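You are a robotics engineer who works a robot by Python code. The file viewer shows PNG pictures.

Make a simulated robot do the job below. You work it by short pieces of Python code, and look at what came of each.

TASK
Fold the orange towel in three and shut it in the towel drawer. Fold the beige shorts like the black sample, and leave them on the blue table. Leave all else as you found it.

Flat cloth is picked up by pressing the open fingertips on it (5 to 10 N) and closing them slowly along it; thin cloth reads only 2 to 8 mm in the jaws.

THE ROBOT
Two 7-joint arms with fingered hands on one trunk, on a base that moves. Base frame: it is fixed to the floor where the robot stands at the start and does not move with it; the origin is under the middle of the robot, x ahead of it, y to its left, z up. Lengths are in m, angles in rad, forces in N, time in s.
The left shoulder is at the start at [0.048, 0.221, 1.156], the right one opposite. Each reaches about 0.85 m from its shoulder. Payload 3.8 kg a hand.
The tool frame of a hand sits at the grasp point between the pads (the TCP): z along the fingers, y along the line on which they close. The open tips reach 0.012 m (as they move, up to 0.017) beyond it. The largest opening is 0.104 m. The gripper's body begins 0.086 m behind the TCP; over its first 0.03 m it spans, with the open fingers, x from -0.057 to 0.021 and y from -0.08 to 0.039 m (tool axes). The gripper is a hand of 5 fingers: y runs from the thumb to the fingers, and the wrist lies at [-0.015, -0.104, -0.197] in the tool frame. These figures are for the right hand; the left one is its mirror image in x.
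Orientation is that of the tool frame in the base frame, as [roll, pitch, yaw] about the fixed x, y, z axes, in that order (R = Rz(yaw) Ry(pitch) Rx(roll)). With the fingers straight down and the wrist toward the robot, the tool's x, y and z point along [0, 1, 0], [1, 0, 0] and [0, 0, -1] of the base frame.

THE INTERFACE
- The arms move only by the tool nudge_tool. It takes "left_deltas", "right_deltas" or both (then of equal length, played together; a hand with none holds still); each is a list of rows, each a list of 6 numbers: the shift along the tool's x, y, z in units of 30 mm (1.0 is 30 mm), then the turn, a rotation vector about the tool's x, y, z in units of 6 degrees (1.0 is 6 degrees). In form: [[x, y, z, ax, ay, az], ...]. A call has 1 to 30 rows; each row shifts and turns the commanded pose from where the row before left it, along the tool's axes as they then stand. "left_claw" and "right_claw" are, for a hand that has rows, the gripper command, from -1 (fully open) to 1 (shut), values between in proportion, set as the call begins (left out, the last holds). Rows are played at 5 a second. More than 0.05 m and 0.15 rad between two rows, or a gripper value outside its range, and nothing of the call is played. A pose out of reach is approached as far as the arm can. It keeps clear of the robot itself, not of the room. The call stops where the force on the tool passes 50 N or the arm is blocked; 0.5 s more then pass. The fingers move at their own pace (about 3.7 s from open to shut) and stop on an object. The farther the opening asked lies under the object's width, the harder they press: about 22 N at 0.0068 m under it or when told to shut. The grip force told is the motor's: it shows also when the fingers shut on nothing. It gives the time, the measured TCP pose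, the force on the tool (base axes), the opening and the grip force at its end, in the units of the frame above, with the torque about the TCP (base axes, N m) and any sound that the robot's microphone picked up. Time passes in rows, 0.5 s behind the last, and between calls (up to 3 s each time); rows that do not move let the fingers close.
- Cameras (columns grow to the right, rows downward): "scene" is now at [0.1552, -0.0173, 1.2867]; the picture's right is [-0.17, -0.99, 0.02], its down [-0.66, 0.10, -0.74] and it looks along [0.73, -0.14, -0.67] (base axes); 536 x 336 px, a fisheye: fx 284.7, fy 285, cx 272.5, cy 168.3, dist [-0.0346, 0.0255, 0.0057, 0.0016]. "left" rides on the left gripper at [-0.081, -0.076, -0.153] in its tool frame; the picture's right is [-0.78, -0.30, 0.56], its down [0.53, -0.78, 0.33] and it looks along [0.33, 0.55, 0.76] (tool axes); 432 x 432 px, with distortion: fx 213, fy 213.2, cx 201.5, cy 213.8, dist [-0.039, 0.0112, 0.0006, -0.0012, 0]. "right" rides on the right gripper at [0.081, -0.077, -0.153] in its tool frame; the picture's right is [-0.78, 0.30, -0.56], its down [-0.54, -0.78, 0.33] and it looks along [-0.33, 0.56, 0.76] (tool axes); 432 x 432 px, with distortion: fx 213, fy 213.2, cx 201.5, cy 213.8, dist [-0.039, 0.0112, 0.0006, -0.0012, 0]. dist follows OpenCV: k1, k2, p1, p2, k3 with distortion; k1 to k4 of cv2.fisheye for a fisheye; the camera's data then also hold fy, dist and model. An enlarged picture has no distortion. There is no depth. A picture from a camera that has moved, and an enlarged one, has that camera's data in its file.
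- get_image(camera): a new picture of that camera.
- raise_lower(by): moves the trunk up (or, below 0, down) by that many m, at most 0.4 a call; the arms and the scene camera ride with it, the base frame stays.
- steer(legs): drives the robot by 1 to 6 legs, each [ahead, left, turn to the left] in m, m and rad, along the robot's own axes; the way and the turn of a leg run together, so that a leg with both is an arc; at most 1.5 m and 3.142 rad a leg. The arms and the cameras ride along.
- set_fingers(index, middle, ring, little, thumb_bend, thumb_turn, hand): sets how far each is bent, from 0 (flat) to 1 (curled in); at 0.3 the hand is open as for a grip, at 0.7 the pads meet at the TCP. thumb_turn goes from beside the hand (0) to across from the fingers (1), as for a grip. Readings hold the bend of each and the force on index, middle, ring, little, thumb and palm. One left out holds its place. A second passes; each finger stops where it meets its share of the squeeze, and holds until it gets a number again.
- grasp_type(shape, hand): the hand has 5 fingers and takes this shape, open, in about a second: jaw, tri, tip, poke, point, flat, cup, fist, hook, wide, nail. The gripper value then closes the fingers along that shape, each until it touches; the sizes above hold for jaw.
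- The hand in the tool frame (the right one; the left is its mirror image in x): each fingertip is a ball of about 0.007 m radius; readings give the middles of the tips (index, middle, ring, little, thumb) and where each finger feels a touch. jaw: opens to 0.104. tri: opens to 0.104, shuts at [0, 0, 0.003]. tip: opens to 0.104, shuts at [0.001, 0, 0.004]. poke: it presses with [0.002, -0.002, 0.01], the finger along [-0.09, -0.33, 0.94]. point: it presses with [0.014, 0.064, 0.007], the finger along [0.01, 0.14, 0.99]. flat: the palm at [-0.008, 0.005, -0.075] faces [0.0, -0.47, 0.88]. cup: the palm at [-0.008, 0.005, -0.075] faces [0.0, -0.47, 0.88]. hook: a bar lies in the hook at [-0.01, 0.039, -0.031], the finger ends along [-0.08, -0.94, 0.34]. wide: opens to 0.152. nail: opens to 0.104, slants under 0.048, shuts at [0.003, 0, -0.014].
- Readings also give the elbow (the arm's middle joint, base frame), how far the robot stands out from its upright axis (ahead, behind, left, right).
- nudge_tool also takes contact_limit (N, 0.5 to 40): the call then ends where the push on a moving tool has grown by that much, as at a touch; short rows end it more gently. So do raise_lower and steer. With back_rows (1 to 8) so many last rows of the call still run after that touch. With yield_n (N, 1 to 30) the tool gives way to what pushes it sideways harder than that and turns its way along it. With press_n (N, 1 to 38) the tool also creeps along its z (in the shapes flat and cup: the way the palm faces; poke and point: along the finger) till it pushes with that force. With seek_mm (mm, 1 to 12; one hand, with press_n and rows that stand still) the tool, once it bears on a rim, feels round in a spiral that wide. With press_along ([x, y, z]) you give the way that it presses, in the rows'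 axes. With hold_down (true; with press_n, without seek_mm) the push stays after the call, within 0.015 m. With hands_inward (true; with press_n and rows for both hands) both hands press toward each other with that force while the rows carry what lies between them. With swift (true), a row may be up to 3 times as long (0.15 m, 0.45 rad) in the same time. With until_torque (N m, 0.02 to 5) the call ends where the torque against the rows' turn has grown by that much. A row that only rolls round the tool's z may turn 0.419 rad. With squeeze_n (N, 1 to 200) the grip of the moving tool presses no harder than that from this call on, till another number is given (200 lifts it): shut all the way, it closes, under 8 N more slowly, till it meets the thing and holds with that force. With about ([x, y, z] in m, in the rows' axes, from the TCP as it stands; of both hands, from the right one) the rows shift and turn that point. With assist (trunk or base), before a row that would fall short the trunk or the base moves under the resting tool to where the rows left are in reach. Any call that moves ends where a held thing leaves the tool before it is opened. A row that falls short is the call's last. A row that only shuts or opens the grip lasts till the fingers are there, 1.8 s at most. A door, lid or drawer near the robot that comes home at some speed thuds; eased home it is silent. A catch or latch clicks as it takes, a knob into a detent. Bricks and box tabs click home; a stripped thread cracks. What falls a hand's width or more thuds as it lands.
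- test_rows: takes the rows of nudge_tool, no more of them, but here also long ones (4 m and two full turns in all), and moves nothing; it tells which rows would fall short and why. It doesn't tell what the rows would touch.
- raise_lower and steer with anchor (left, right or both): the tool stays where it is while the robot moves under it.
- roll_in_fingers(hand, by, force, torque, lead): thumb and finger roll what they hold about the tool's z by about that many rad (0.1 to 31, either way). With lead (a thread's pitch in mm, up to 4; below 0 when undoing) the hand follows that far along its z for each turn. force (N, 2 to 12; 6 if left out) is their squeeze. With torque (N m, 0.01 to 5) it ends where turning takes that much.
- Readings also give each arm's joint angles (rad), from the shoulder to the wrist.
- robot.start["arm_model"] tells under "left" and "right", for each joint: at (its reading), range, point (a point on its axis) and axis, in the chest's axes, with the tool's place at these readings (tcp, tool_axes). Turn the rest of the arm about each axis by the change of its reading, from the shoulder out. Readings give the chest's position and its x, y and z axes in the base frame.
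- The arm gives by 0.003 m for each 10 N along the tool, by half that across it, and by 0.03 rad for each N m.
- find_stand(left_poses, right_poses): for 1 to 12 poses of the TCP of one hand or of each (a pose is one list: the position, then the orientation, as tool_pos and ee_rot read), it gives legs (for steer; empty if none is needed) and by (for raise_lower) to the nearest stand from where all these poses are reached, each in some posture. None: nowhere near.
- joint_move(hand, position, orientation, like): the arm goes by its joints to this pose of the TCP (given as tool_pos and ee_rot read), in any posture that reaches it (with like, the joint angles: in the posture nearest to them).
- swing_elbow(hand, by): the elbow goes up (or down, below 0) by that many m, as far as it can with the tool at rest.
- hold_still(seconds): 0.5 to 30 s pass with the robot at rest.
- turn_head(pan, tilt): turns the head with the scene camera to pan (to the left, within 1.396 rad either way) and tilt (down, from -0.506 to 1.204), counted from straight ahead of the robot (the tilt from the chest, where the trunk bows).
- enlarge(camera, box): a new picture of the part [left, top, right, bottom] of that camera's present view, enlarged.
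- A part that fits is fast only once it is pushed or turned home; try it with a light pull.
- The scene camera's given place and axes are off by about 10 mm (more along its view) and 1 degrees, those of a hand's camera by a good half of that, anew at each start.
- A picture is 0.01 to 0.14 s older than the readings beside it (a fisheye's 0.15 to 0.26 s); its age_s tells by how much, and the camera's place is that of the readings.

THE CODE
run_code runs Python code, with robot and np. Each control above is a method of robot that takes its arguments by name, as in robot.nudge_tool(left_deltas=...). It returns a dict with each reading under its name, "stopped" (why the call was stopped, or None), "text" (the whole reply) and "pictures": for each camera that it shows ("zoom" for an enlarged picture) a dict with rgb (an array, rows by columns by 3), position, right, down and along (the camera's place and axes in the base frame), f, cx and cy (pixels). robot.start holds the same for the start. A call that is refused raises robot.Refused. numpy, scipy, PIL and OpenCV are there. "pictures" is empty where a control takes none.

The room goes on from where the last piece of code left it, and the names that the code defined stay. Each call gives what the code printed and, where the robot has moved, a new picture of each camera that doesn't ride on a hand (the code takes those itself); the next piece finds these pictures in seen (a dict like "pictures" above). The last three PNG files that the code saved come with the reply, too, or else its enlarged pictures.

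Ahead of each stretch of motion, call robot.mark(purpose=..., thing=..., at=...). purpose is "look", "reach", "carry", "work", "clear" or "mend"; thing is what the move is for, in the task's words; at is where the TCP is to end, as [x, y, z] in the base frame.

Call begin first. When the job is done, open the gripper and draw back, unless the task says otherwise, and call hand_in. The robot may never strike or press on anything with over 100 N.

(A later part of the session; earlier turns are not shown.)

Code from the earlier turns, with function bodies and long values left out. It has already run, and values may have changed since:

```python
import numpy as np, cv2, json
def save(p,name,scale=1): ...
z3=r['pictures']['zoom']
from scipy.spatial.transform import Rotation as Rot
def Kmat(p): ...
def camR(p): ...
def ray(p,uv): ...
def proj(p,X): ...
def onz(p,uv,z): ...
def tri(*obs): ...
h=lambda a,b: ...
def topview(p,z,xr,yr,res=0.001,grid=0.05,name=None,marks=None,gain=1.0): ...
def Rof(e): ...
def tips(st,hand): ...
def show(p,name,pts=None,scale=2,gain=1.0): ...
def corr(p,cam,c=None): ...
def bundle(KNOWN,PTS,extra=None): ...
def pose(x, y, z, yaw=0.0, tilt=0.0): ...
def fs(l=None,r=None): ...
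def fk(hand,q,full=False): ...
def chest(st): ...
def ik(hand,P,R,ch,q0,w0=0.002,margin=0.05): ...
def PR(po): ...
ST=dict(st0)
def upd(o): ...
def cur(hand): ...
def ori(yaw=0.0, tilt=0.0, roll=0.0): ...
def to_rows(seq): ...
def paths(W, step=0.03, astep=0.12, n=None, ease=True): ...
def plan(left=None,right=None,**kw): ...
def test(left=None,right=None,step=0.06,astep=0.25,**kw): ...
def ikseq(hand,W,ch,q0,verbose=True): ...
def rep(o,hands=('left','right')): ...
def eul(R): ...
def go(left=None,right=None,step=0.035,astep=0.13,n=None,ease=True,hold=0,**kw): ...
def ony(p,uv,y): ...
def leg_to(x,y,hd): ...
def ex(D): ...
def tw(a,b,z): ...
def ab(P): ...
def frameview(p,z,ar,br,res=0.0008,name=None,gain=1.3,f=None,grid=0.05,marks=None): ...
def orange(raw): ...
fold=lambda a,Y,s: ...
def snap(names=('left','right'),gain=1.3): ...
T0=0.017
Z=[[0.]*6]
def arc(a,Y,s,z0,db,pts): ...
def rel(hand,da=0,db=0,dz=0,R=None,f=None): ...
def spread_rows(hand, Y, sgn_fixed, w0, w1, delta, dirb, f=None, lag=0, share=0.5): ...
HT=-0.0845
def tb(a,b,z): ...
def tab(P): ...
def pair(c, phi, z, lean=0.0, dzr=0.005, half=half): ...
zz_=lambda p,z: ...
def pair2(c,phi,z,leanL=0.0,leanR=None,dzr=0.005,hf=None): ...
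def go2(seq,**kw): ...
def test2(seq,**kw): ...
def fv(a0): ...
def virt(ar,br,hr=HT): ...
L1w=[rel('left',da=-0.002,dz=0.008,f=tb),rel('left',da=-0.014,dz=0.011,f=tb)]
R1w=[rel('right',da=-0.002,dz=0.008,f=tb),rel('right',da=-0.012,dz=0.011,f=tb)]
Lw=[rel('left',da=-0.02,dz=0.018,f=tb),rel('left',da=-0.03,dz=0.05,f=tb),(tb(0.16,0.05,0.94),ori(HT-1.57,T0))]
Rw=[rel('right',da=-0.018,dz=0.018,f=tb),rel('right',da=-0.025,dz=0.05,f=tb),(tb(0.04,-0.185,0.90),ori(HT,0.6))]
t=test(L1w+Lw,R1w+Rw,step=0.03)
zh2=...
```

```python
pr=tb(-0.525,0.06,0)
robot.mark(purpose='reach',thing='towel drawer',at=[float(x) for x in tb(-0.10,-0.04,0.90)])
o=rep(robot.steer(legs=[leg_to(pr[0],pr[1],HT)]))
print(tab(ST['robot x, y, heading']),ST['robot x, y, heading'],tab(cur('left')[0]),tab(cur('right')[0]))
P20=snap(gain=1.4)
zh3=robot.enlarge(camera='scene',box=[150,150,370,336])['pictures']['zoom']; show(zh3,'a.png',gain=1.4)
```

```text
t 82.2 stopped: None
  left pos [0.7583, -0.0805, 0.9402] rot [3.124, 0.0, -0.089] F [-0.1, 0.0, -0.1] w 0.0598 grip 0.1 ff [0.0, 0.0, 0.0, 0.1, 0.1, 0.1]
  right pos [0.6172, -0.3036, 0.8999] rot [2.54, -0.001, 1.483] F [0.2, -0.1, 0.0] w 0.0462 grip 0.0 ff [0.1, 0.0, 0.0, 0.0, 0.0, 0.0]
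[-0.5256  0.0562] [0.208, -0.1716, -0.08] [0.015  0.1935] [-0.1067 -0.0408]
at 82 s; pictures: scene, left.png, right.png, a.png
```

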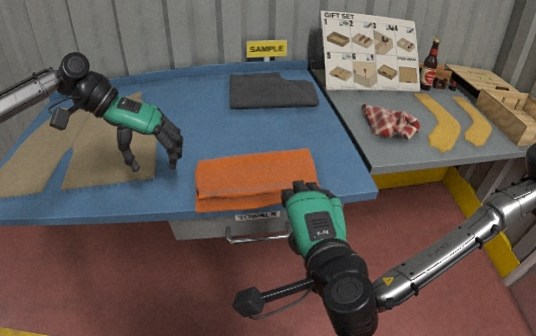

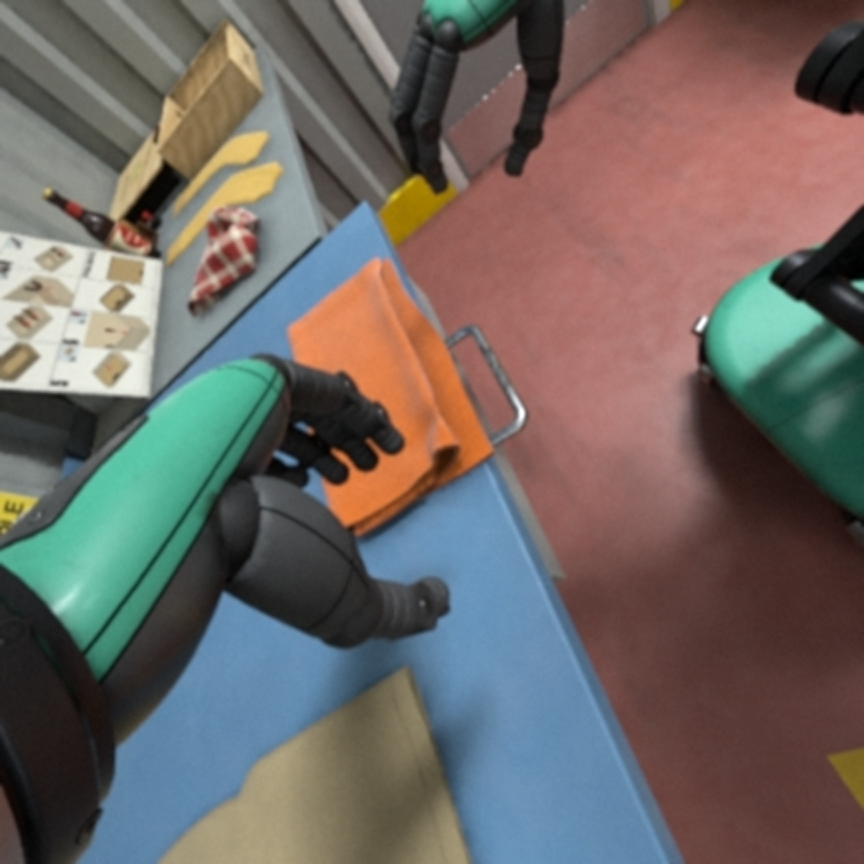

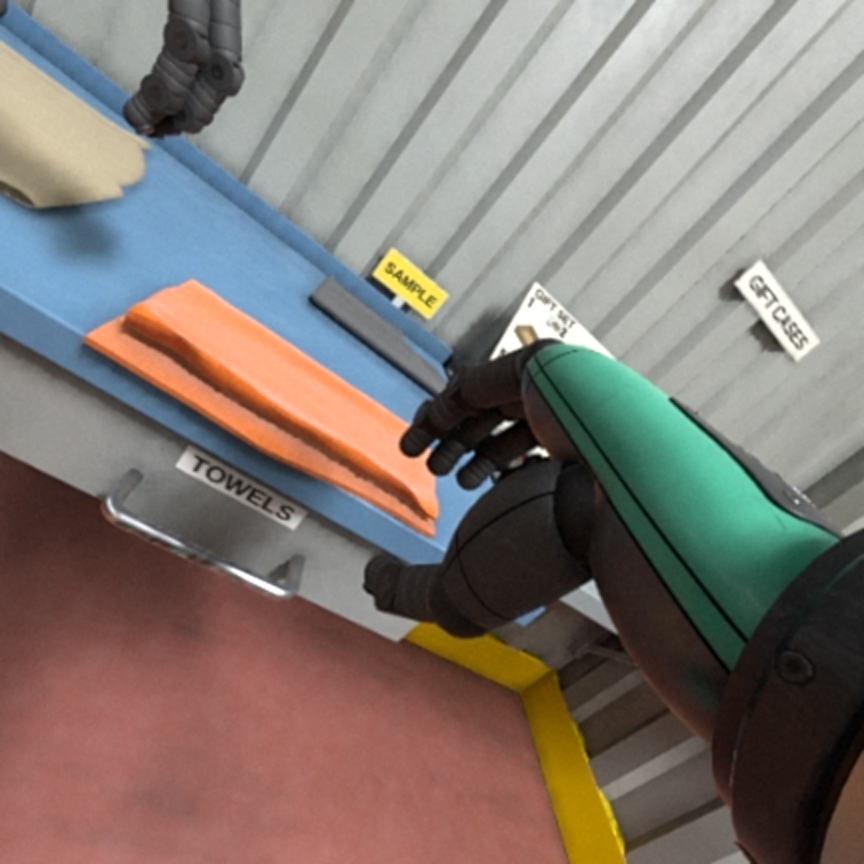

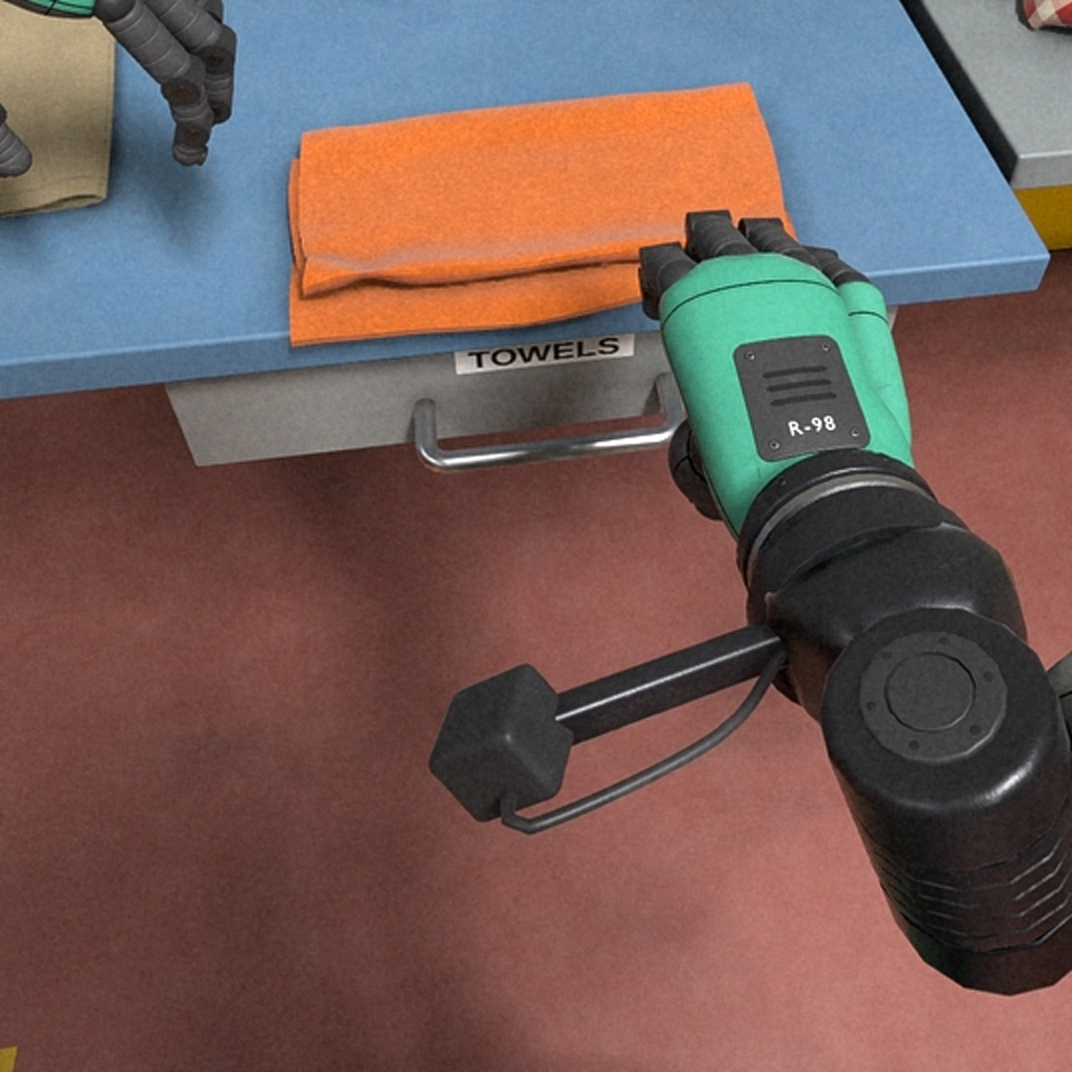

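```python
cS=corr(zh3,'scene'); cL=corr(P20['left'],'left'); cR=corr(P20['right'],'right')
for nm,obs in {'bendL':[(cS,h(434,461)),(cL,h(521,420)),(cR,h(111,514))],'bendR':[(cL,h(471,330)),(cR,h(286,592))],'rootL':[(cS,h(424,404)),(cR,h(135,474))],'frontBL':[(cS,h(198,466)),(cL,h(566,578))],'frontBR':[(cR,h(397,642)),(corr(z3,'scene'),(394,294))]}.items():
    X,r_=tri(*obs); print(nm,tab(X),X[2].round(4),r_)
HB=0.005
Rw=[(tb(-0.085,-0.01,0.81),ori(HT,0.8)),(tb(-0.055,HB,0.757),ori(HT,0.85)),(tb(-0.022,HB,0.731),ori(HT,0.85))]
pull=[(tb(-0.12,HB,0.731),ori(HT,0.7)),(tb(-0.26,HB,0.731),ori(HT,0.3))]
print(test(right=Rw+pull,step=0.025))
pull=[(tb(-0.12,HB,0.731),ori(HT,0.85)),(tb(-0.26,HB,0.731),ori(HT,0.85))]
print(len(plan(right=Rw+pull,step=0.025,astep=0.25)['right_deltas']),test(right=Rw+pull,step=0.025))
```

```text
bendL [-0.0244  0.0674] 0.7327 [0.0013 0.0004 0.0015]
bendR [-0.0257 -0.0612] 0.7382 [0.0015 0.0015]
rootL [-0.0024  0.0699] 0.753 [0.0006 0.0006]
frontBL [0.013  0.2032] 0.6971 [0.0003 0.0003]
frontBR [ 0.0322 -0.2181] 0.6767 [0.0019 0.0019]
every row is in reach
19 right hand would fall short: row 14, 15, 16, 17, 18, 19 (row 14: the arm would meet the robot's body; short by 0.014 m and 0.0 rad; no clear posture reaches the last pose from here; it does with the base 0.0 m ahead and 0.1 to the left; it does with the tool turned by [0.052, 0.524, 0.0] rad about the base axes; with assist the robot looks for a place from which the rows are in reach)
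at 82 s; pictures: scene
```

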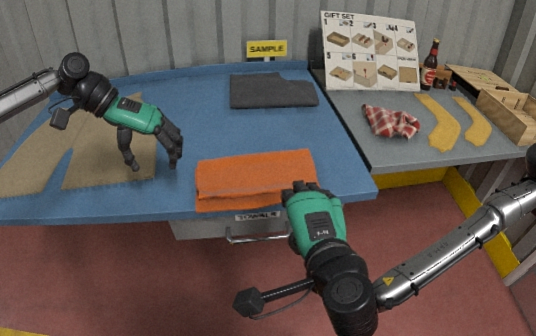

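```python
Rw=[(tb(-0.09,-0.012,0.815),ori(HT,0.8)),(tb(-0.056,HB,0.762),ori(HT,0.85)),(tb(-0.022,HB,0.735),ori(HT,0.85))]
robot.mark(purpose='reach',thing='towel drawer',at=[float(x) for x in Rw[-1][0]])
o=go(right=Rw,step=0.022,right_claw=0.2)
P21=snap(gain=1.6)
print(tab(tips(ST,'right')),tips(ST,'right')[:,2])
```

```text
t 84.9 stopped: None
  right pos [0.7059, -0.2658, 0.7346] rot [2.292, -0.002, 1.484] F [-0.1, -0.1, 0.0] w 0.0409 grip 0.0 ff [0.0, 0.0, 0.0, 0.0, 0.1, 0.0]
   > right joints allow a turn about the tool's z of [2.269, -2.094]
[[-0.0006  0.0109]
 [-0.0006 -0.0063]
 [-0.0017 -0.0234]
 [-0.0107 -0.0379]
 [-0.0378  0.0041]] [0.7535 0.7524 0.7567 0.7655 0.7123]
at 85 s; pictures: scene, left.png, right.png
```

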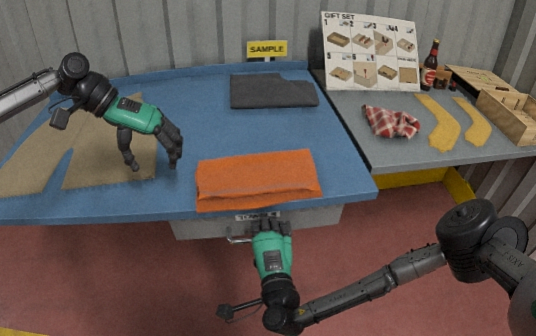

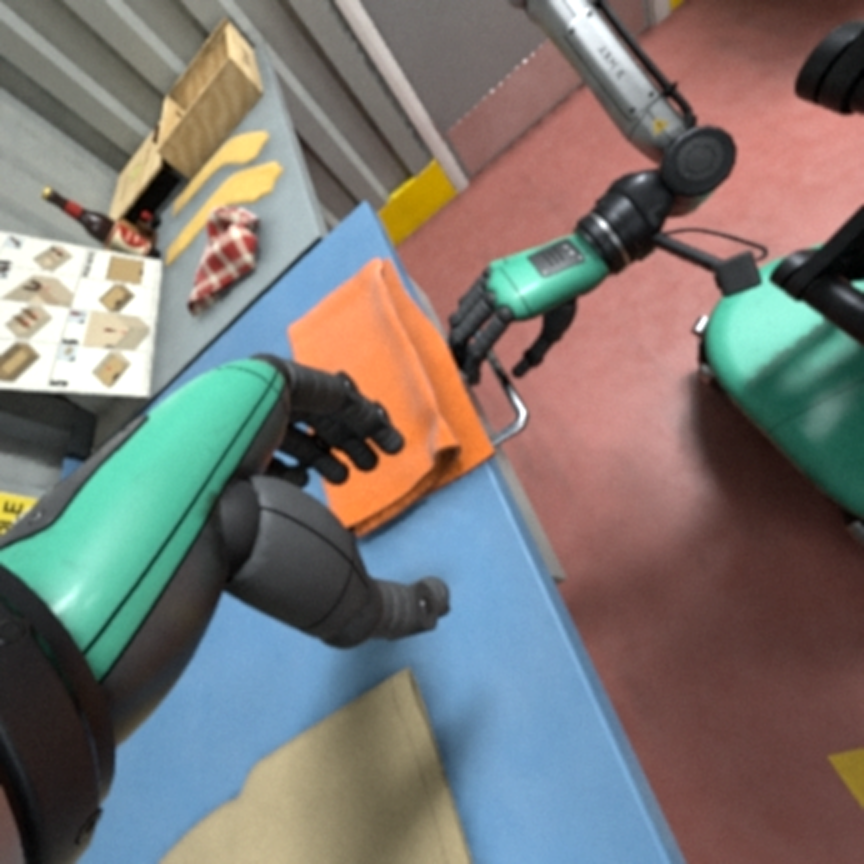

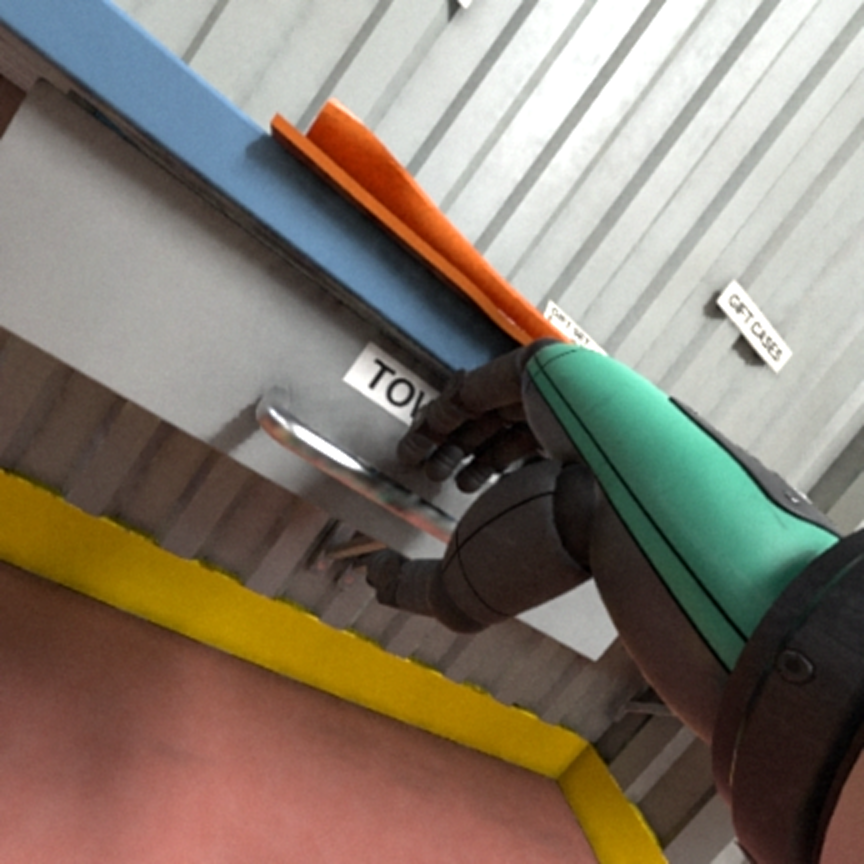

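```python
robot.mark(purpose='work',thing='towel drawer',at=[float(x) for x in tb(-0.25,HB,0.735)])
o=rep(robot.nudge_tool(right_deltas=Z*6,right_claw=1),hands=['right'])
print(o['right_fingertips'])
o=go(right=[rel('right',da=-0.03,f=tb)],n=3,ease=False,contact_limit=20)
print(tab(cur('right')[0]))
P22=snap(('right',),gain=1.6)
```

```text
t 87.8 stopped: None
  right pos [0.7063, -0.2663, 0.7348] rot [2.29, 0.008, 1.487] F [1.3, -1.4, 0.8] w 0.0 grip 22.0 ff [11.9, 4.9, 3.2, 6.1, 21.7, 0.1]
   > left_mean force [0.04, -0.05, 0.03]
   > right_mean force [0.99, -0.4, 0.85]
   > right_touch [[0.0084, 0.0033, -0.0012], [-0.0112, 0.0017, 0.0013], [-0.0283, 0.0024, -0.0009], [-0.0455, 0.0023, -0.0066], [0.0002, -0.0079, -0.002]]
   > right joints allow a turn about the tool's z of [2.269, -2.094]
[[0.0085, 0.0047, 0.0041], [-0.0119, 0.005, 0.004], [-0.0282, 0.0078, -0.0005], [-0.0427, 0.0034, -0.0118], [0.0018, -0.0123, 0.0031]]
t 89.5 stopped: None
  right pos [0.6766, -0.2633, 0.7344] rot [2.289, 0.007, 1.486] F [2.2, -0.9, 1.1] w 0.0 grip 22.2 ff [12.1, 5.0, 3.5, 5.7, 21.1, 0.0]
   > right_touch [[0.0068, 0.0023, -0.0014], [-0.0109, 0.0027, 0.0009], [-0.0278, 0.0025, -0.0023], [-0.0449, 0.0011, -0.0058], [-0.0003, -0.008, -0.0013]]
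   > right joints allow a turn about the tool's z of [2.269, -2.094]
[-0.051   0.0044]
at 90 s; pictures: scene, right.png
```

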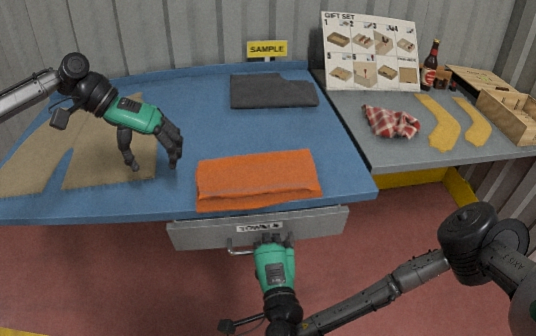

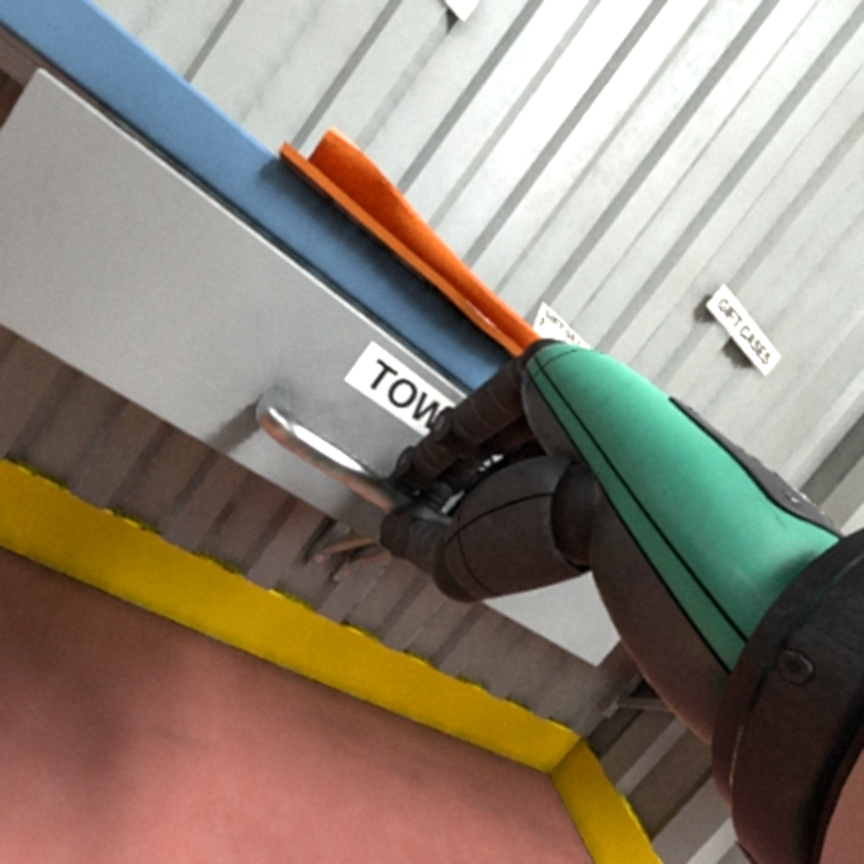

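```python
Rw=[(tb(-0.14,HB,0.735),ori(HT,0.7)),(tb(-0.255,HB,0.736),ori(HT,0.35))]
t=test(right=Rw,step=0.02); print(t)
if t.startswith('every'):
    o=go(right=Rw,step=0.02,ease=False,contact_limit=12)
    print(tab(cur('right')[0]))
    P23=snap(('left',),gain=1.5)
    zh4=robot.enlarge(camera='scene',box=[130,130,400,336])['pictures']['zoom']; show(zh4,'a.png',gain=1.4)
```

```text
every row is in reach
t 96.5 stopped: stopped in row 9 (right hand): the force on the tool changed by as much as was asked; the commanded pose now lies on the row's line, as far along as the tool got
  right pos [0.5234, -0.2495, 0.7324] rot [2.637, 0.0, 1.491] F [-1.9, 1.3, -7.8] w 0.0 grip 21.3 ff [11.1, 2.3, 0.7, 6.0, 23.6, 0.1]
   > right_touch [[0.0088, 0.0011, -0.0018], [-0.0106, 0.0003, -0.0004], [-0.0264, 0.0018, -0.0022], [-0.0466, 0.0014, -0.0068], [0.0009, -0.0098, -0.0031]]
   > right joints allow a turn about the tool's z of [1.571, -5.585]
   > stopped in row 9 (right hand) the force on the tool changed by as much as was asked; the commanded pose now lies on the row's line, as far along as the tool got
[-0.2048  0.0052]
at 97 s; pictures: scene, left.png, a.png
```

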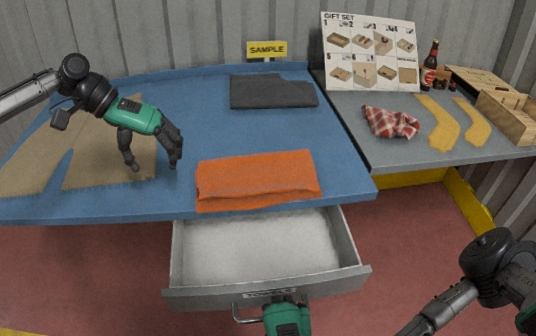

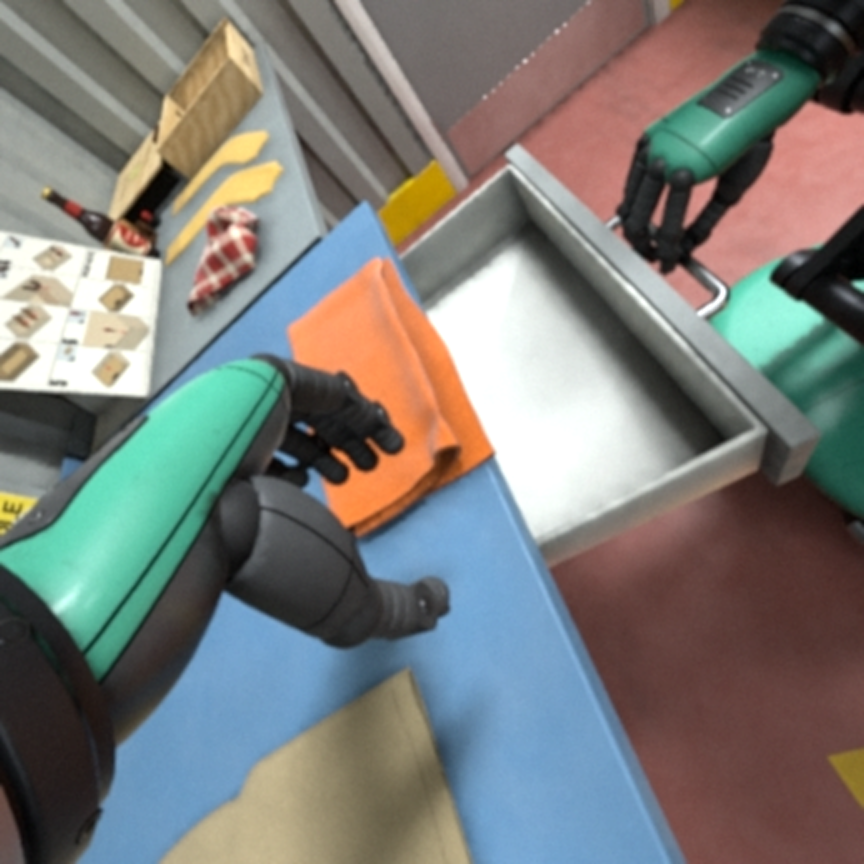

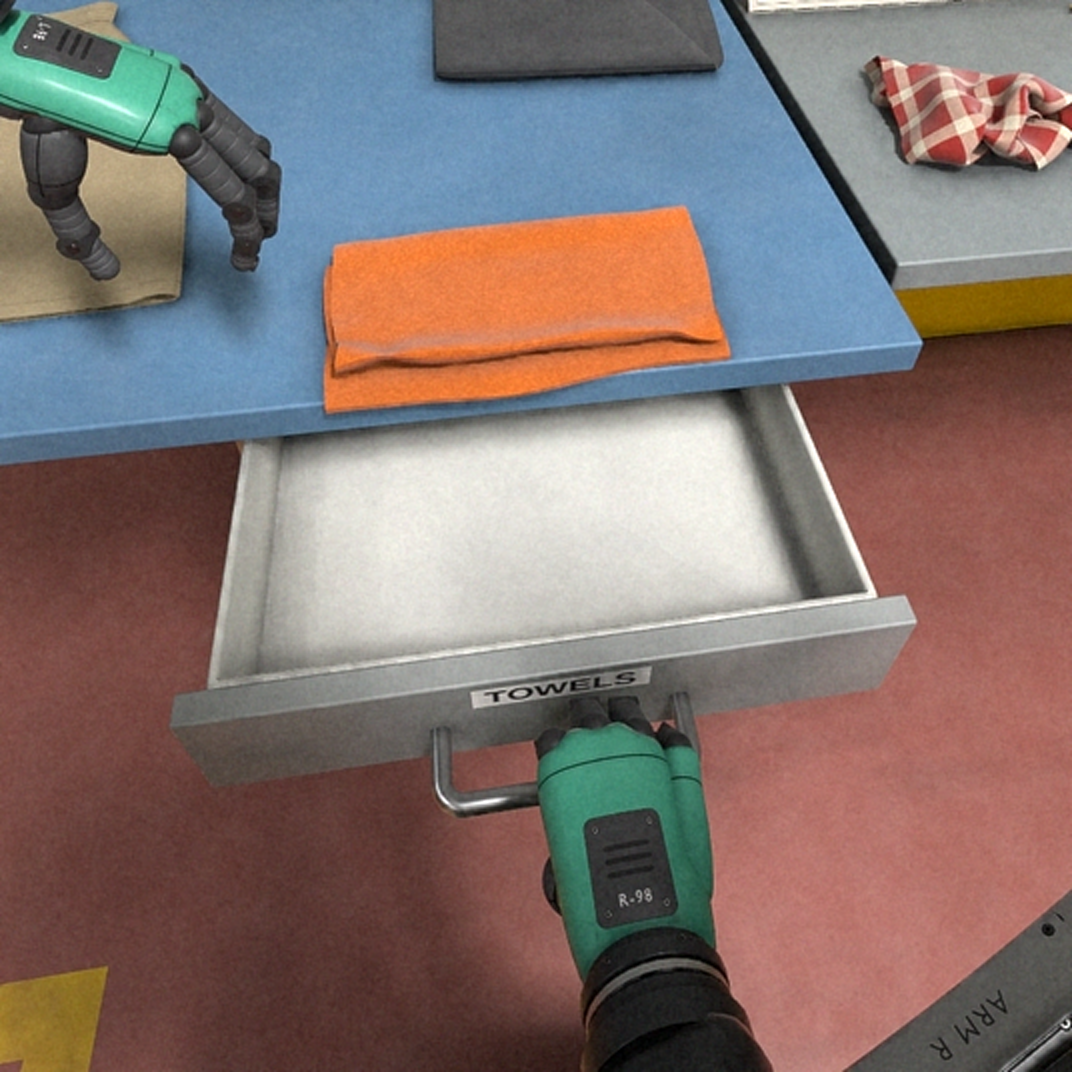

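```python
for ae,tl_ in ((-0.285,0.25),(-0.27,0.3),(-0.26,0.35),(-0.285,0.1)):
    print(ae,tl_,test(right=[(tb(-0.215,HB,0.729),ori(HT,0.48)),(tb(ae,HB,0.728),ori(HT,tl_))],step=0.015)[:260])
cS=corr(zh4,'scene'); cL=corr(P23['left'],'left')
for nm,obs in {'innerTopR':[(cS,h(867,592)),(cL,h(512,168))],'innerTopL':[(cS,h(216,681)),(cL,h(755,425))],'frontTopR':[(cS,h(916,622)),(cL,h(518,144))],'frontTopL':[(cS,h(171,728)),(cL,h(818,436))]}.items():
    X,r_=tri(*obs); print(nm,tab(X),X[2].round(4),r_)
for z in (0.70,0.71,0.72): print(z,tab(onz(cL,h(530,220),z)),tab(onz(cS,h(260,670),z)),tab(onz(cS,h(808,596),z)))
```

```text
-0.285 0.25 every row is in reach
-0.27 0.3 every row is in reach
-0.26 0.35 every row is in reach
-0.285 0.1 every row is in reach
innerTopR [-0.156  -0.1782] 0.7841 [0.0021 0.0021]
innerTopL [-0.1506  0.1856] 0.7839 [0.0001 0.0001]
frontTopR [-0.1773 -0.1982] 0.7877 [0.0005 0.0005]
frontTopL [-0.1706  0.2063] 0.7812 [0.0003 0.0003]
0.7 [-0.1528 -0.1881] [-0.1088  0.184 ] [-0.1124 -0.177 ]
0.71 [-0.1506 -0.1763] [-0.1135  0.1816] [-0.117  -0.1731]
0.72 [-0.1485 -0.1646] [-0.1182  0.1791] [-0.1216 -0.1693]
at 97 s; pictures: scene
```

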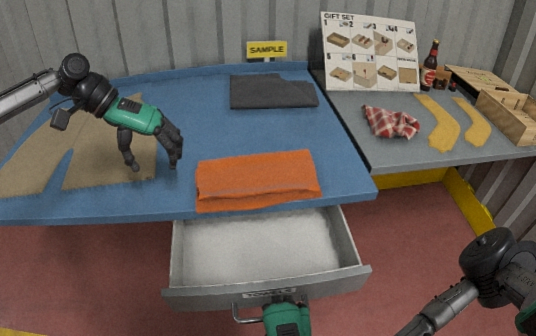

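```python
o=go(right=[(tb(-0.215,HB,0.730),ori(HT,0.48)),(tb(-0.282,HB,0.727),ori(HT,0.28))],step=0.015,ease=False,contact_limit=15)
print(tab(cur('right')[0]))
P23=snap(('left',),gain=1.5)
zh4=robot.enlarge(camera='scene',box=[130,130,400,336])['pictures']['zoom']; show(zh4,'a.png',gain=1.4)
```

```text
t 100.2 stopped: None
  right pos [0.4494, -0.2421, 0.7298] rot [2.855, 0.003, 1.489] F [2.4, 3.5, -3.9] w 0.0 grip 21.8 ff [7.8, 1.3, 2.0, 13.2, 23.5, 0.0]
   > right_touch [[0.0076, 0.0013, -0.0025], [-0.0111, -0.0006, -0.0011], [-0.0277, 0.0015, -0.0021], [-0.0466, 0.0014, -0.0074], [0.001, -0.0092, -0.0028]]
   > right joints allow a turn about the tool's z of [1.222, -2.094]
[-0.2791  0.0064]
at 100 s; pictures: scene, left.png, a.png
```

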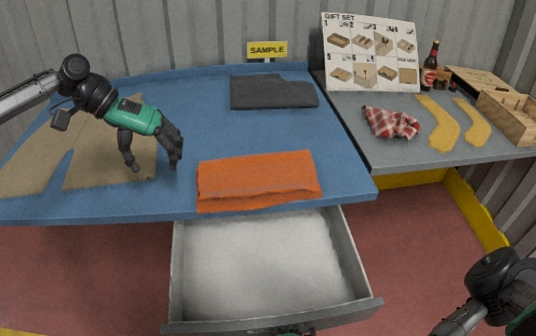

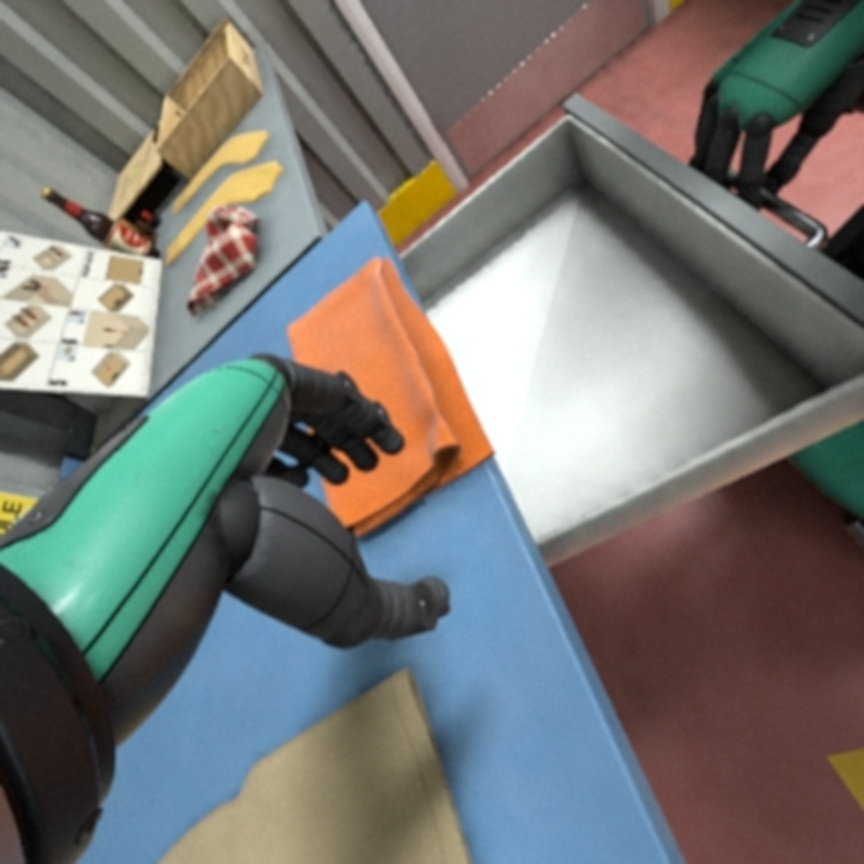

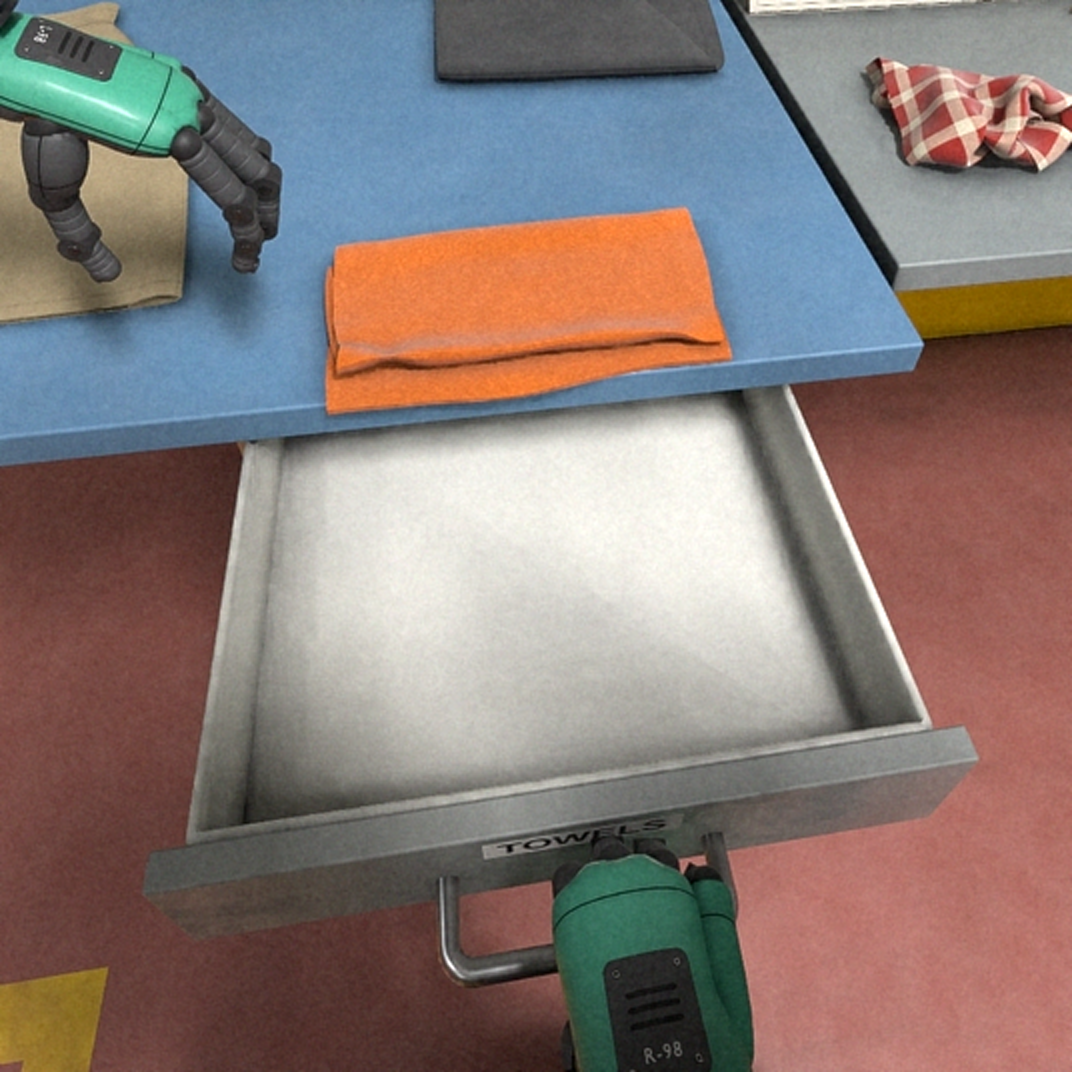

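```python
YLt=HT-np.pi/2; YRt=HT+np.pi/2
def ham(a,bl,br,z,t=0.0,dzr=0.005): return (tb(a,bl,z),ori(YLt,T0+t)),(tb(a,br,z+dzr),ori(YRt,T0+t))
pRn,RRn=cur('right')
out=[(pRn-0.035*RRn[:,2],RRn),(tb(-0.26,-0.05,0.85),ori(HT+0.5,0.15)),(tb(-0.05,-0.11,0.89),ori(YRt-0.2,T0))]
lf=[cur('left'),(tb(0.03,0.17,0.925),ori(YLt,T0)),(tb(0.055,0.12,0.89),ori(YLt,T0))]
seq=[ham(0.075,0.085,-0.096,0.85),ham(0.075,0.057,-0.068,0.838),ham(0.06,0.057,-0.068,0.88),ham(-0.12,0.062,-0.063,0.87),ham(-0.125,0.062,-0.063,0.73),ham(-0.125,0.092,-0.093,0.73)]
Lw=lf+[s_[0] for s_ in seq]; Rw=out+[s_[1] for s_ in seq]
for k in (4,5,7,9):
    print(k,test(Lw[:k],Rw[:k],step=0.05,astep=0.25)[:400])
frameview(corr(P23['left'],'left'),0.828,(-0.05,0.2),(-0.2,0.2),res=0.0005,name='t0.png',f=tb,grid=0.02,gain=1.4)
frameview(corr(zh4,'scene'),0.828,(-0.05,0.2),(-0.2,0.2),res=0.0005,name='t1.png',f=tb,grid=0.02,gain=1.4);
```

```text
4 right hand would fall short: row 2, 3, 4, 5, 6, 7, 8, 9, 10, 11 (row 2: joint 4 at its end (1 is at the shoulder); short by 0.024 m and 0.087 rad; another posture of the arm reaches the last pose; with assist the robot looks for a place from which the rows are in reach)
5 right hand would fall short: row 2, 3, 4, 5, 6, 7, 8, 9, 10, 11, 12 (row 2: joint 4 at its end (1 is at the shoulder); short by 0.022 m and 0.087 rad; another posture of the arm reaches the last pose; with assist the robot looks for a place from which the rows are in reach)
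7 right hand would fall short: row 2, 3, 4, 5, 6, 7, 8, 9, 10, 11, 12, 13, 14, 15, 16, 17 (row 2: joint 4 at its end (1 is at the shoulder); short by 0.02 m and 0.07 rad; another posture of the arm reaches the last pose; with assist the robot looks for a place from which the rows are in reach)
9 right hand would fall short: row 2, 3, 4, 5, 6, 7, 8, 9, 10, 11, 12, 13, 14, 15, 16, 17, 18, 19 (row 2: joint 4 at its end (1 is at the shoulder); short by 0.022 m and 0.087 rad; another posture of the arm reaches the last pose; with assist the robot looks for a place from which the rows are in reach)
at 100 s; pictures: scene, t0.png, t1.png
```

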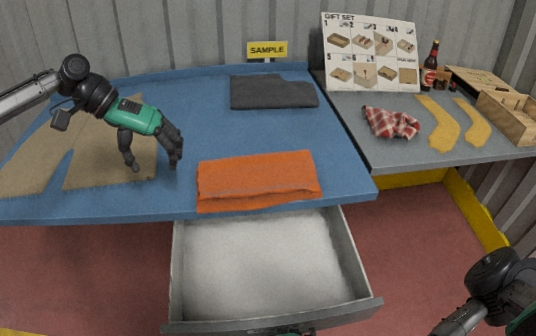

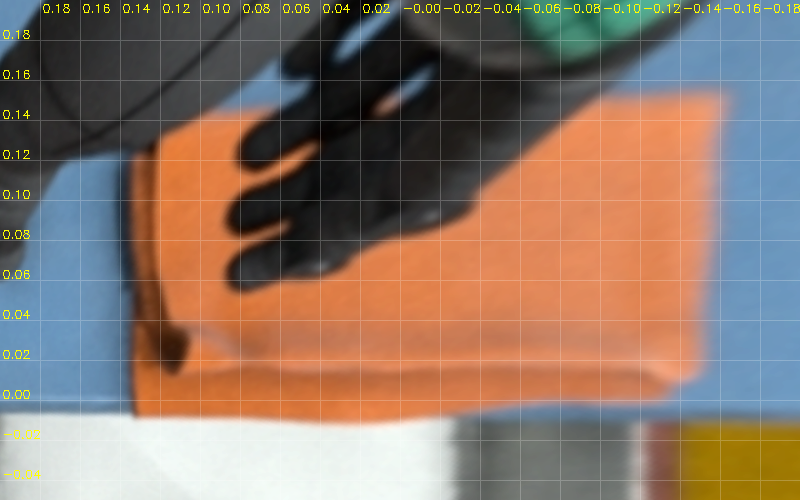

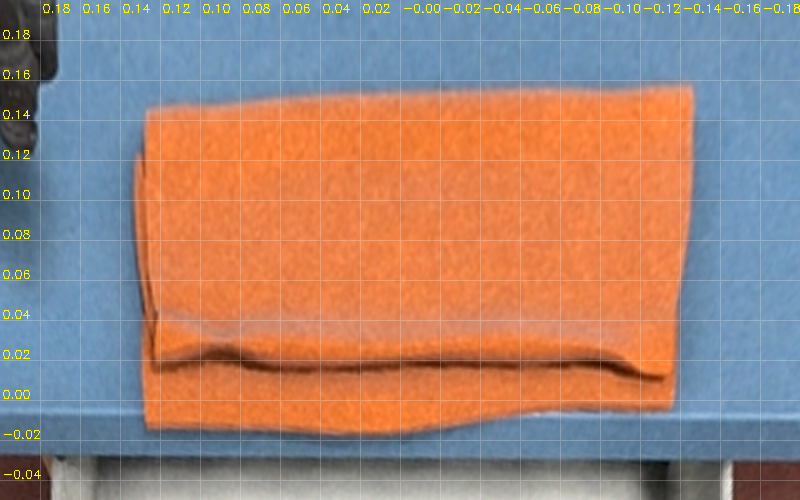

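```python
print(ST['right_joint angles'],tab(ST['right_elbow']),ST['right_elbow'][2])
cands={
'A':[(tb(-0.283,0.005,0.755),ori(HT,0.2)),(tb(-0.27,0.0,0.81),ori(HT,0.0)),(tb(-0.19,-0.02,0.83),ori(HT+0.3,0)),(tb(-0.05,-0.10,0.88),ori(YRt-0.2,T0))],
'B':[(tb(-0.283,0.005,0.755),ori(HT,0.15)),(tb(-0.27,0.01,0.81),ori(HT,-0.1)),(tb(-0.17,0.0,0.83),ori(HT+0.3,0)),(tb(-0.05,-0.10,0.88),ori(YRt-0.2,T0))],
'C':[(tb(-0.283,0.005,0.755),ori(HT,0.2)),(tb(-0.27,0.03,0.81),ori(HT-0.2,0.0)),(tb(-0.17,0.02,0.83),ori(HT,0)),(tb(-0.05,-0.10,0.88),ori(YRt-0.2,T0))]}
for k,c in cands.items():
    print(k,test(right=c,step=0.03,astep=0.2)[:250])
ikseq('right',cands['A'],chest(ST),ST['right_joint angles']);
```

```text
[0.798, 0.642, -2.032, 2.297, -0.527, -1.787, 1.866] [-0.3325 -0.3162] 0.951
A right hand would fall short: row 2, 3, 4, 5, 6, 7, 8, 9, 10, 11, 12, 13 (row 2: the arm would meet the robot's body; short by 0.01 m and 0.035 rad; another posture of the arm reaches the last pose; with assist the robot looks for a place from which t
B right hand would fall short: row 2, 3, 4, 5, 6, 7, 8, 9, 10, 11, 12, 13 (row 2: the arm would meet the robot's body; short by 0.017 m and 0.07 rad; another posture of the arm reaches the last pose; with assist the robot looks for a place from which t
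C right hand would fall short: row 2, 3, 4, 5, 6, 7, 8, 9, 10, 11, 12, 13, 14, 15 (row 2: the arm would meet the robot's body; short by 0.009 m and 0.035 rad; another posture of the arm reaches the last pose; with assist the robot looks for a place fro
   right [ 0.45 -0.24  0.76] q [ 0.82  0.68 -1.97  2.41 -0.4  -1.81  1.81] err 0.000 elbow [ 0.37 -0.57  0.96] wr [ 0.3  -0.25  0.93]
   right [ 0.46 -0.25  0.81] q [ 0.88  0.62 -1.66  2.46  0.06 -1.92  1.66] err 0.026 elbow [ 0.4  -0.55  0.97] wr [ 0.37 -0.23  1.  ]
   right [ 0.54 -0.28  0.83] q [ 1.05  0.95 -1.49  2.46  0.4  -1.37  1.25] err 0.012 elbow [ 0.37 -0.63  1.04] wr [ 0.45 -0.31  1.03]
   right [ 0.67 -0.37  0.88] q [ 0.94  0.97 -0.85  1.81  1.62 -1.2  -0.75] err 0.000 elbow [ 0.37 -0.63  1.04] wr [ 0.65 -0.48  1.08]
at 100 s; pictures: scene
```

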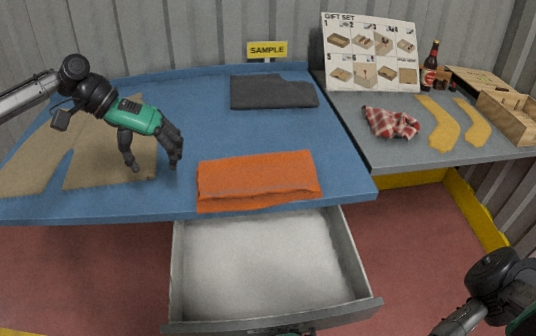

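```python
end=[(tb(-0.05,-0.11,0.88),ori(YRt-0.2,T0))]
cands={}
for b1 in (-0.06,-0.15,-0.25):
  for t1 in (0.25,0.1):
    cands[(b1,t1)]=[(tb(-0.283,0.0,0.752),ori(HT,0.28)),(tb(-0.283,b1*0.6,0.762),ori(HT,t1)),(tb(-0.283,b1,0.803),ori(HT+0.1,t1)),(tb(-0.2,b1,0.82),ori(HT+0.6,0.05))]+end
for b1 in (0.06,0.12):
    cands[(b1,0.25)]=[(tb(-0.283,0.01,0.752),ori(HT,0.28)),(tb(-0.283,b1*0.6,0.762),ori(HT,0.25)),(tb(-0.283,b1,0.803),ori(HT+0.1,0.2)),(tb(-0.18,b1*0.5,0.82),ori(HT+0.6,0.05))]+end
cands['y']=[(tb(-0.283,0.005,0.752),ori(HT,0.28)),(tb(-0.29,0.005,0.775),ori(HT+0.25,0.25)),(tb(-0.285,0.005,0.803),ori(HT+0.6,0.2)),(tb(-0.18,-0.02,0.83),ori(HT+1.0,0.05))]+end
for k,c in cands.items():
    print(k,test(right=c,step=0.03,astep=0.2)[:190])
```

```text
(-0.06, 0.25) right hand would fall short: row 3, 4, 5, 6, 7, 8, 9, 10, 11, 12, 13, 14 (row 3: joint 4 at its end (1 is at the shoulder); short by 0.005 m and 0.0 rad; another posture of the arm reaches t
(-0.06, 0.1) right hand would fall short: row 3, 4, 5, 6, 7, 8, 9, 10, 11, 12, 13, 14 (row 3: joint 4 at its end (1 is at the shoulder); short by 0.017 m and 0.052 rad; another posture of the arm reaches
(-0.15, 0.25) right hand would fall short: row 4, 5, 6, 7, 8, 9, 10, 11, 12, 13, 14, 15, 16 (row 4: joint 4 at its end (1 is at the shoulder); short by 0.018 m and 0.0 rad; another posture of the arm reac
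(-0.15, 0.1) right hand would fall short: row 4, 5, 6, 7, 8, 9, 10, 11, 12, 13, 14, 15, 16 (row 4: joint 4 at its end (1 is at the shoulder); short by 0.035 m and 0.052 rad; another posture of the arm re
(-0.25, 0.25) right hand would fall short: row 5, 6, 7, 8, 9, 10, 11, 12, 13, 14, 15, 16, 17, 18, 19, 20, 21 (row 5: joint 4 at its end (1 is at the shoulder); short by 0.035 m and 0.0 rad; another postur
(-0.25, 0.1) right hand would fall short: row 4, 5, 6, 7, 8, 9, 10, 11, 12, 13, 14, 15, 16, 17, 18, 19, 20, 21 (row 4: joint 4 at its end (1 is at the shoulder); short by 0.019 m and 0.017 rad; another p
(0.06, 0.25) right hand would fall short: row 3, 4, 5, 6, 7, 8, 9, 10, 11, 12, 13, 14, 15 (row 3: the arm would meet the robot's body; short by 0.012 m and 0.017 rad; another posture of the arm reaches t
(0.12, 0.25) right hand would fall short: row 5, 6, 7, 8, 9, 10, 11, 12, 13, 14, 15, 16, 17, 18 (row 5: the arm would meet the robot's body; short by 0.032 m and 0.052 rad; another posture of the arm rea
y right hand would fall short: row 3, 4, 5, 6, 7, 8, 9, 10, 11, 12, 13, 14, 15 (row 3: joint 4 at its end (1 is at the shoulder); short by 0.009 m and 0.087 rad; another posture of the arm rea
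at 100 s; pictures: scene
```

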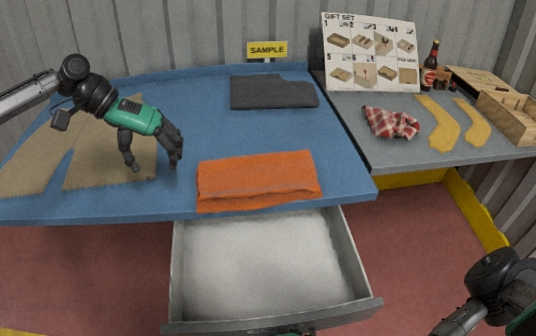

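```python
robot.mark(purpose='clear',thing='towel drawer',at=[float(x) for x in tb(-0.28,0.006,0.81)])
o=rep(robot.nudge_tool(right_deltas=Z*4,right_claw=0.42),hands=['right'])
print(tab(tips(ST,'right')),tips(ST,'right')[:,2])
o=rep(robot.raise_lower(by=0.085))
print(o['chest position'],o['chest axes'],o['right_joint angles'],tab(cur('right')[0]),tab(cur('left')[0]))
st_up=dict(ST)
Rw=[(tb(-0.2,0.0,0.83),ori(HT+0.15,0.1)),(tb(-0.10,-0.05,0.88),ori(HT+0.9,0.05)),(tb(0.06,-0.098,0.935),ori(YRt,T0))]
print(test(right=Rw,step=0.03))
```

```text
t 103.3 stopped: None
  right pos [0.4508, -0.2417, 0.7288] rot [2.852, 0.013, 1.5] F [0.6, -0.4, -0.1] w 0.0321 grip 0.0 ff [0.1, 0.0, 0.4, 0.1, 0.1, 0.1]
   > left_mean force [0.02, 0.04, -0.12]
   > right_mean force [-1.01, 0.02, -0.57]
   > right_touch [None, None, [-0.0272, 0.0174, -0.0014], None, None]
   > right joints allow a turn about the tool's z of [1.222, -2.094]
[[-0.2554  0.013 ]
 [-0.2538 -0.0042]
 [-0.2551 -0.0197]
 [-0.2581 -0.0353]
 [-0.2994  0.006 ]] [0.7317 0.7318 0.7359 0.7475 0.7194]
t 104.8 stopped: None
  left pos [0.7594, -0.081, 1.0242] rot [3.121, 0.003, -0.089] F [0.0, -0.2, 0.1] w 0.0596 grip 0.1 ff [0.0, 0.1, 0.1, 0.0, 0.0, 0.0]
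  right pos [0.4468, -0.2433, 0.8148] rot [2.864, -0.007, 1.484] F [0.0, -0.3, 0.1] w 0.0317 grip 0.1 ff [0.0, 0.0, 0.0, 0.0, 0.0, 0.0]
[0.1936, -0.1689, 1.2473] [[0.9954, -0.0806, -0.0521], [0.0807, 0.9967, -0.0001], [0.0519, -0.0041, 0.9986]] [-0.058, 0.696, -1.255, 2.274, -0.813, -1.384, 1.428] [-0.2816  0.0049] [0.0162 0.1931]
every row is in reach
at 105 s; pictures: scene
```

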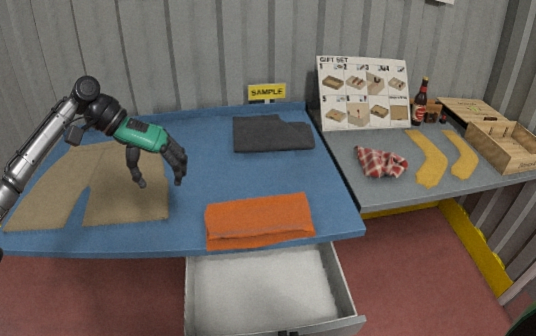

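```python
A0=0.075; BL,BR=0.081,-0.097
Lh,Rh=ham(A0,BL,BR,0.935)
Rw=[(tb(-0.2,0.0,0.83),ori(HT+0.15,0.1)),(tb(-0.10,-0.05,0.885),ori(HT+0.9,0.05)),Rh]
Lw=[(tb(0.025,0.18,1.01),ori(YLt,T0)),(tb(0.045,0.145,0.98),ori(YLt,T0)),Lh]
t=test(Lw,Rw,step=0.03); print(t)
seq=[ham(A0,BL,BR,0.84),ham(A0,BL-0.028,BR+0.028,0.84)]
print(test(Lw+[s_[0] for s_ in seq],Rw+[s_[1] for s_ in seq],step=0.04,astep=0.2))
print(test(Lw+[ham(A0,BL-0.028,BR+0.028,0.935)[0]],Rw+[ham(A0,BL-0.028,BR+0.028,0.935)[1]],step=0.03,astep=0.2))
```

```text
every row is in reach
left hand would fall short: row 13, 14, 15 (row 13: the arm is stretched; short by 0.008 m and 0.0 rad; the last pose is in reach with the trunk moved by -0.15 m; with assist the robot looks for a place from which the rows are in reach)
every row is in reach
at 105 s; pictures: scene
```

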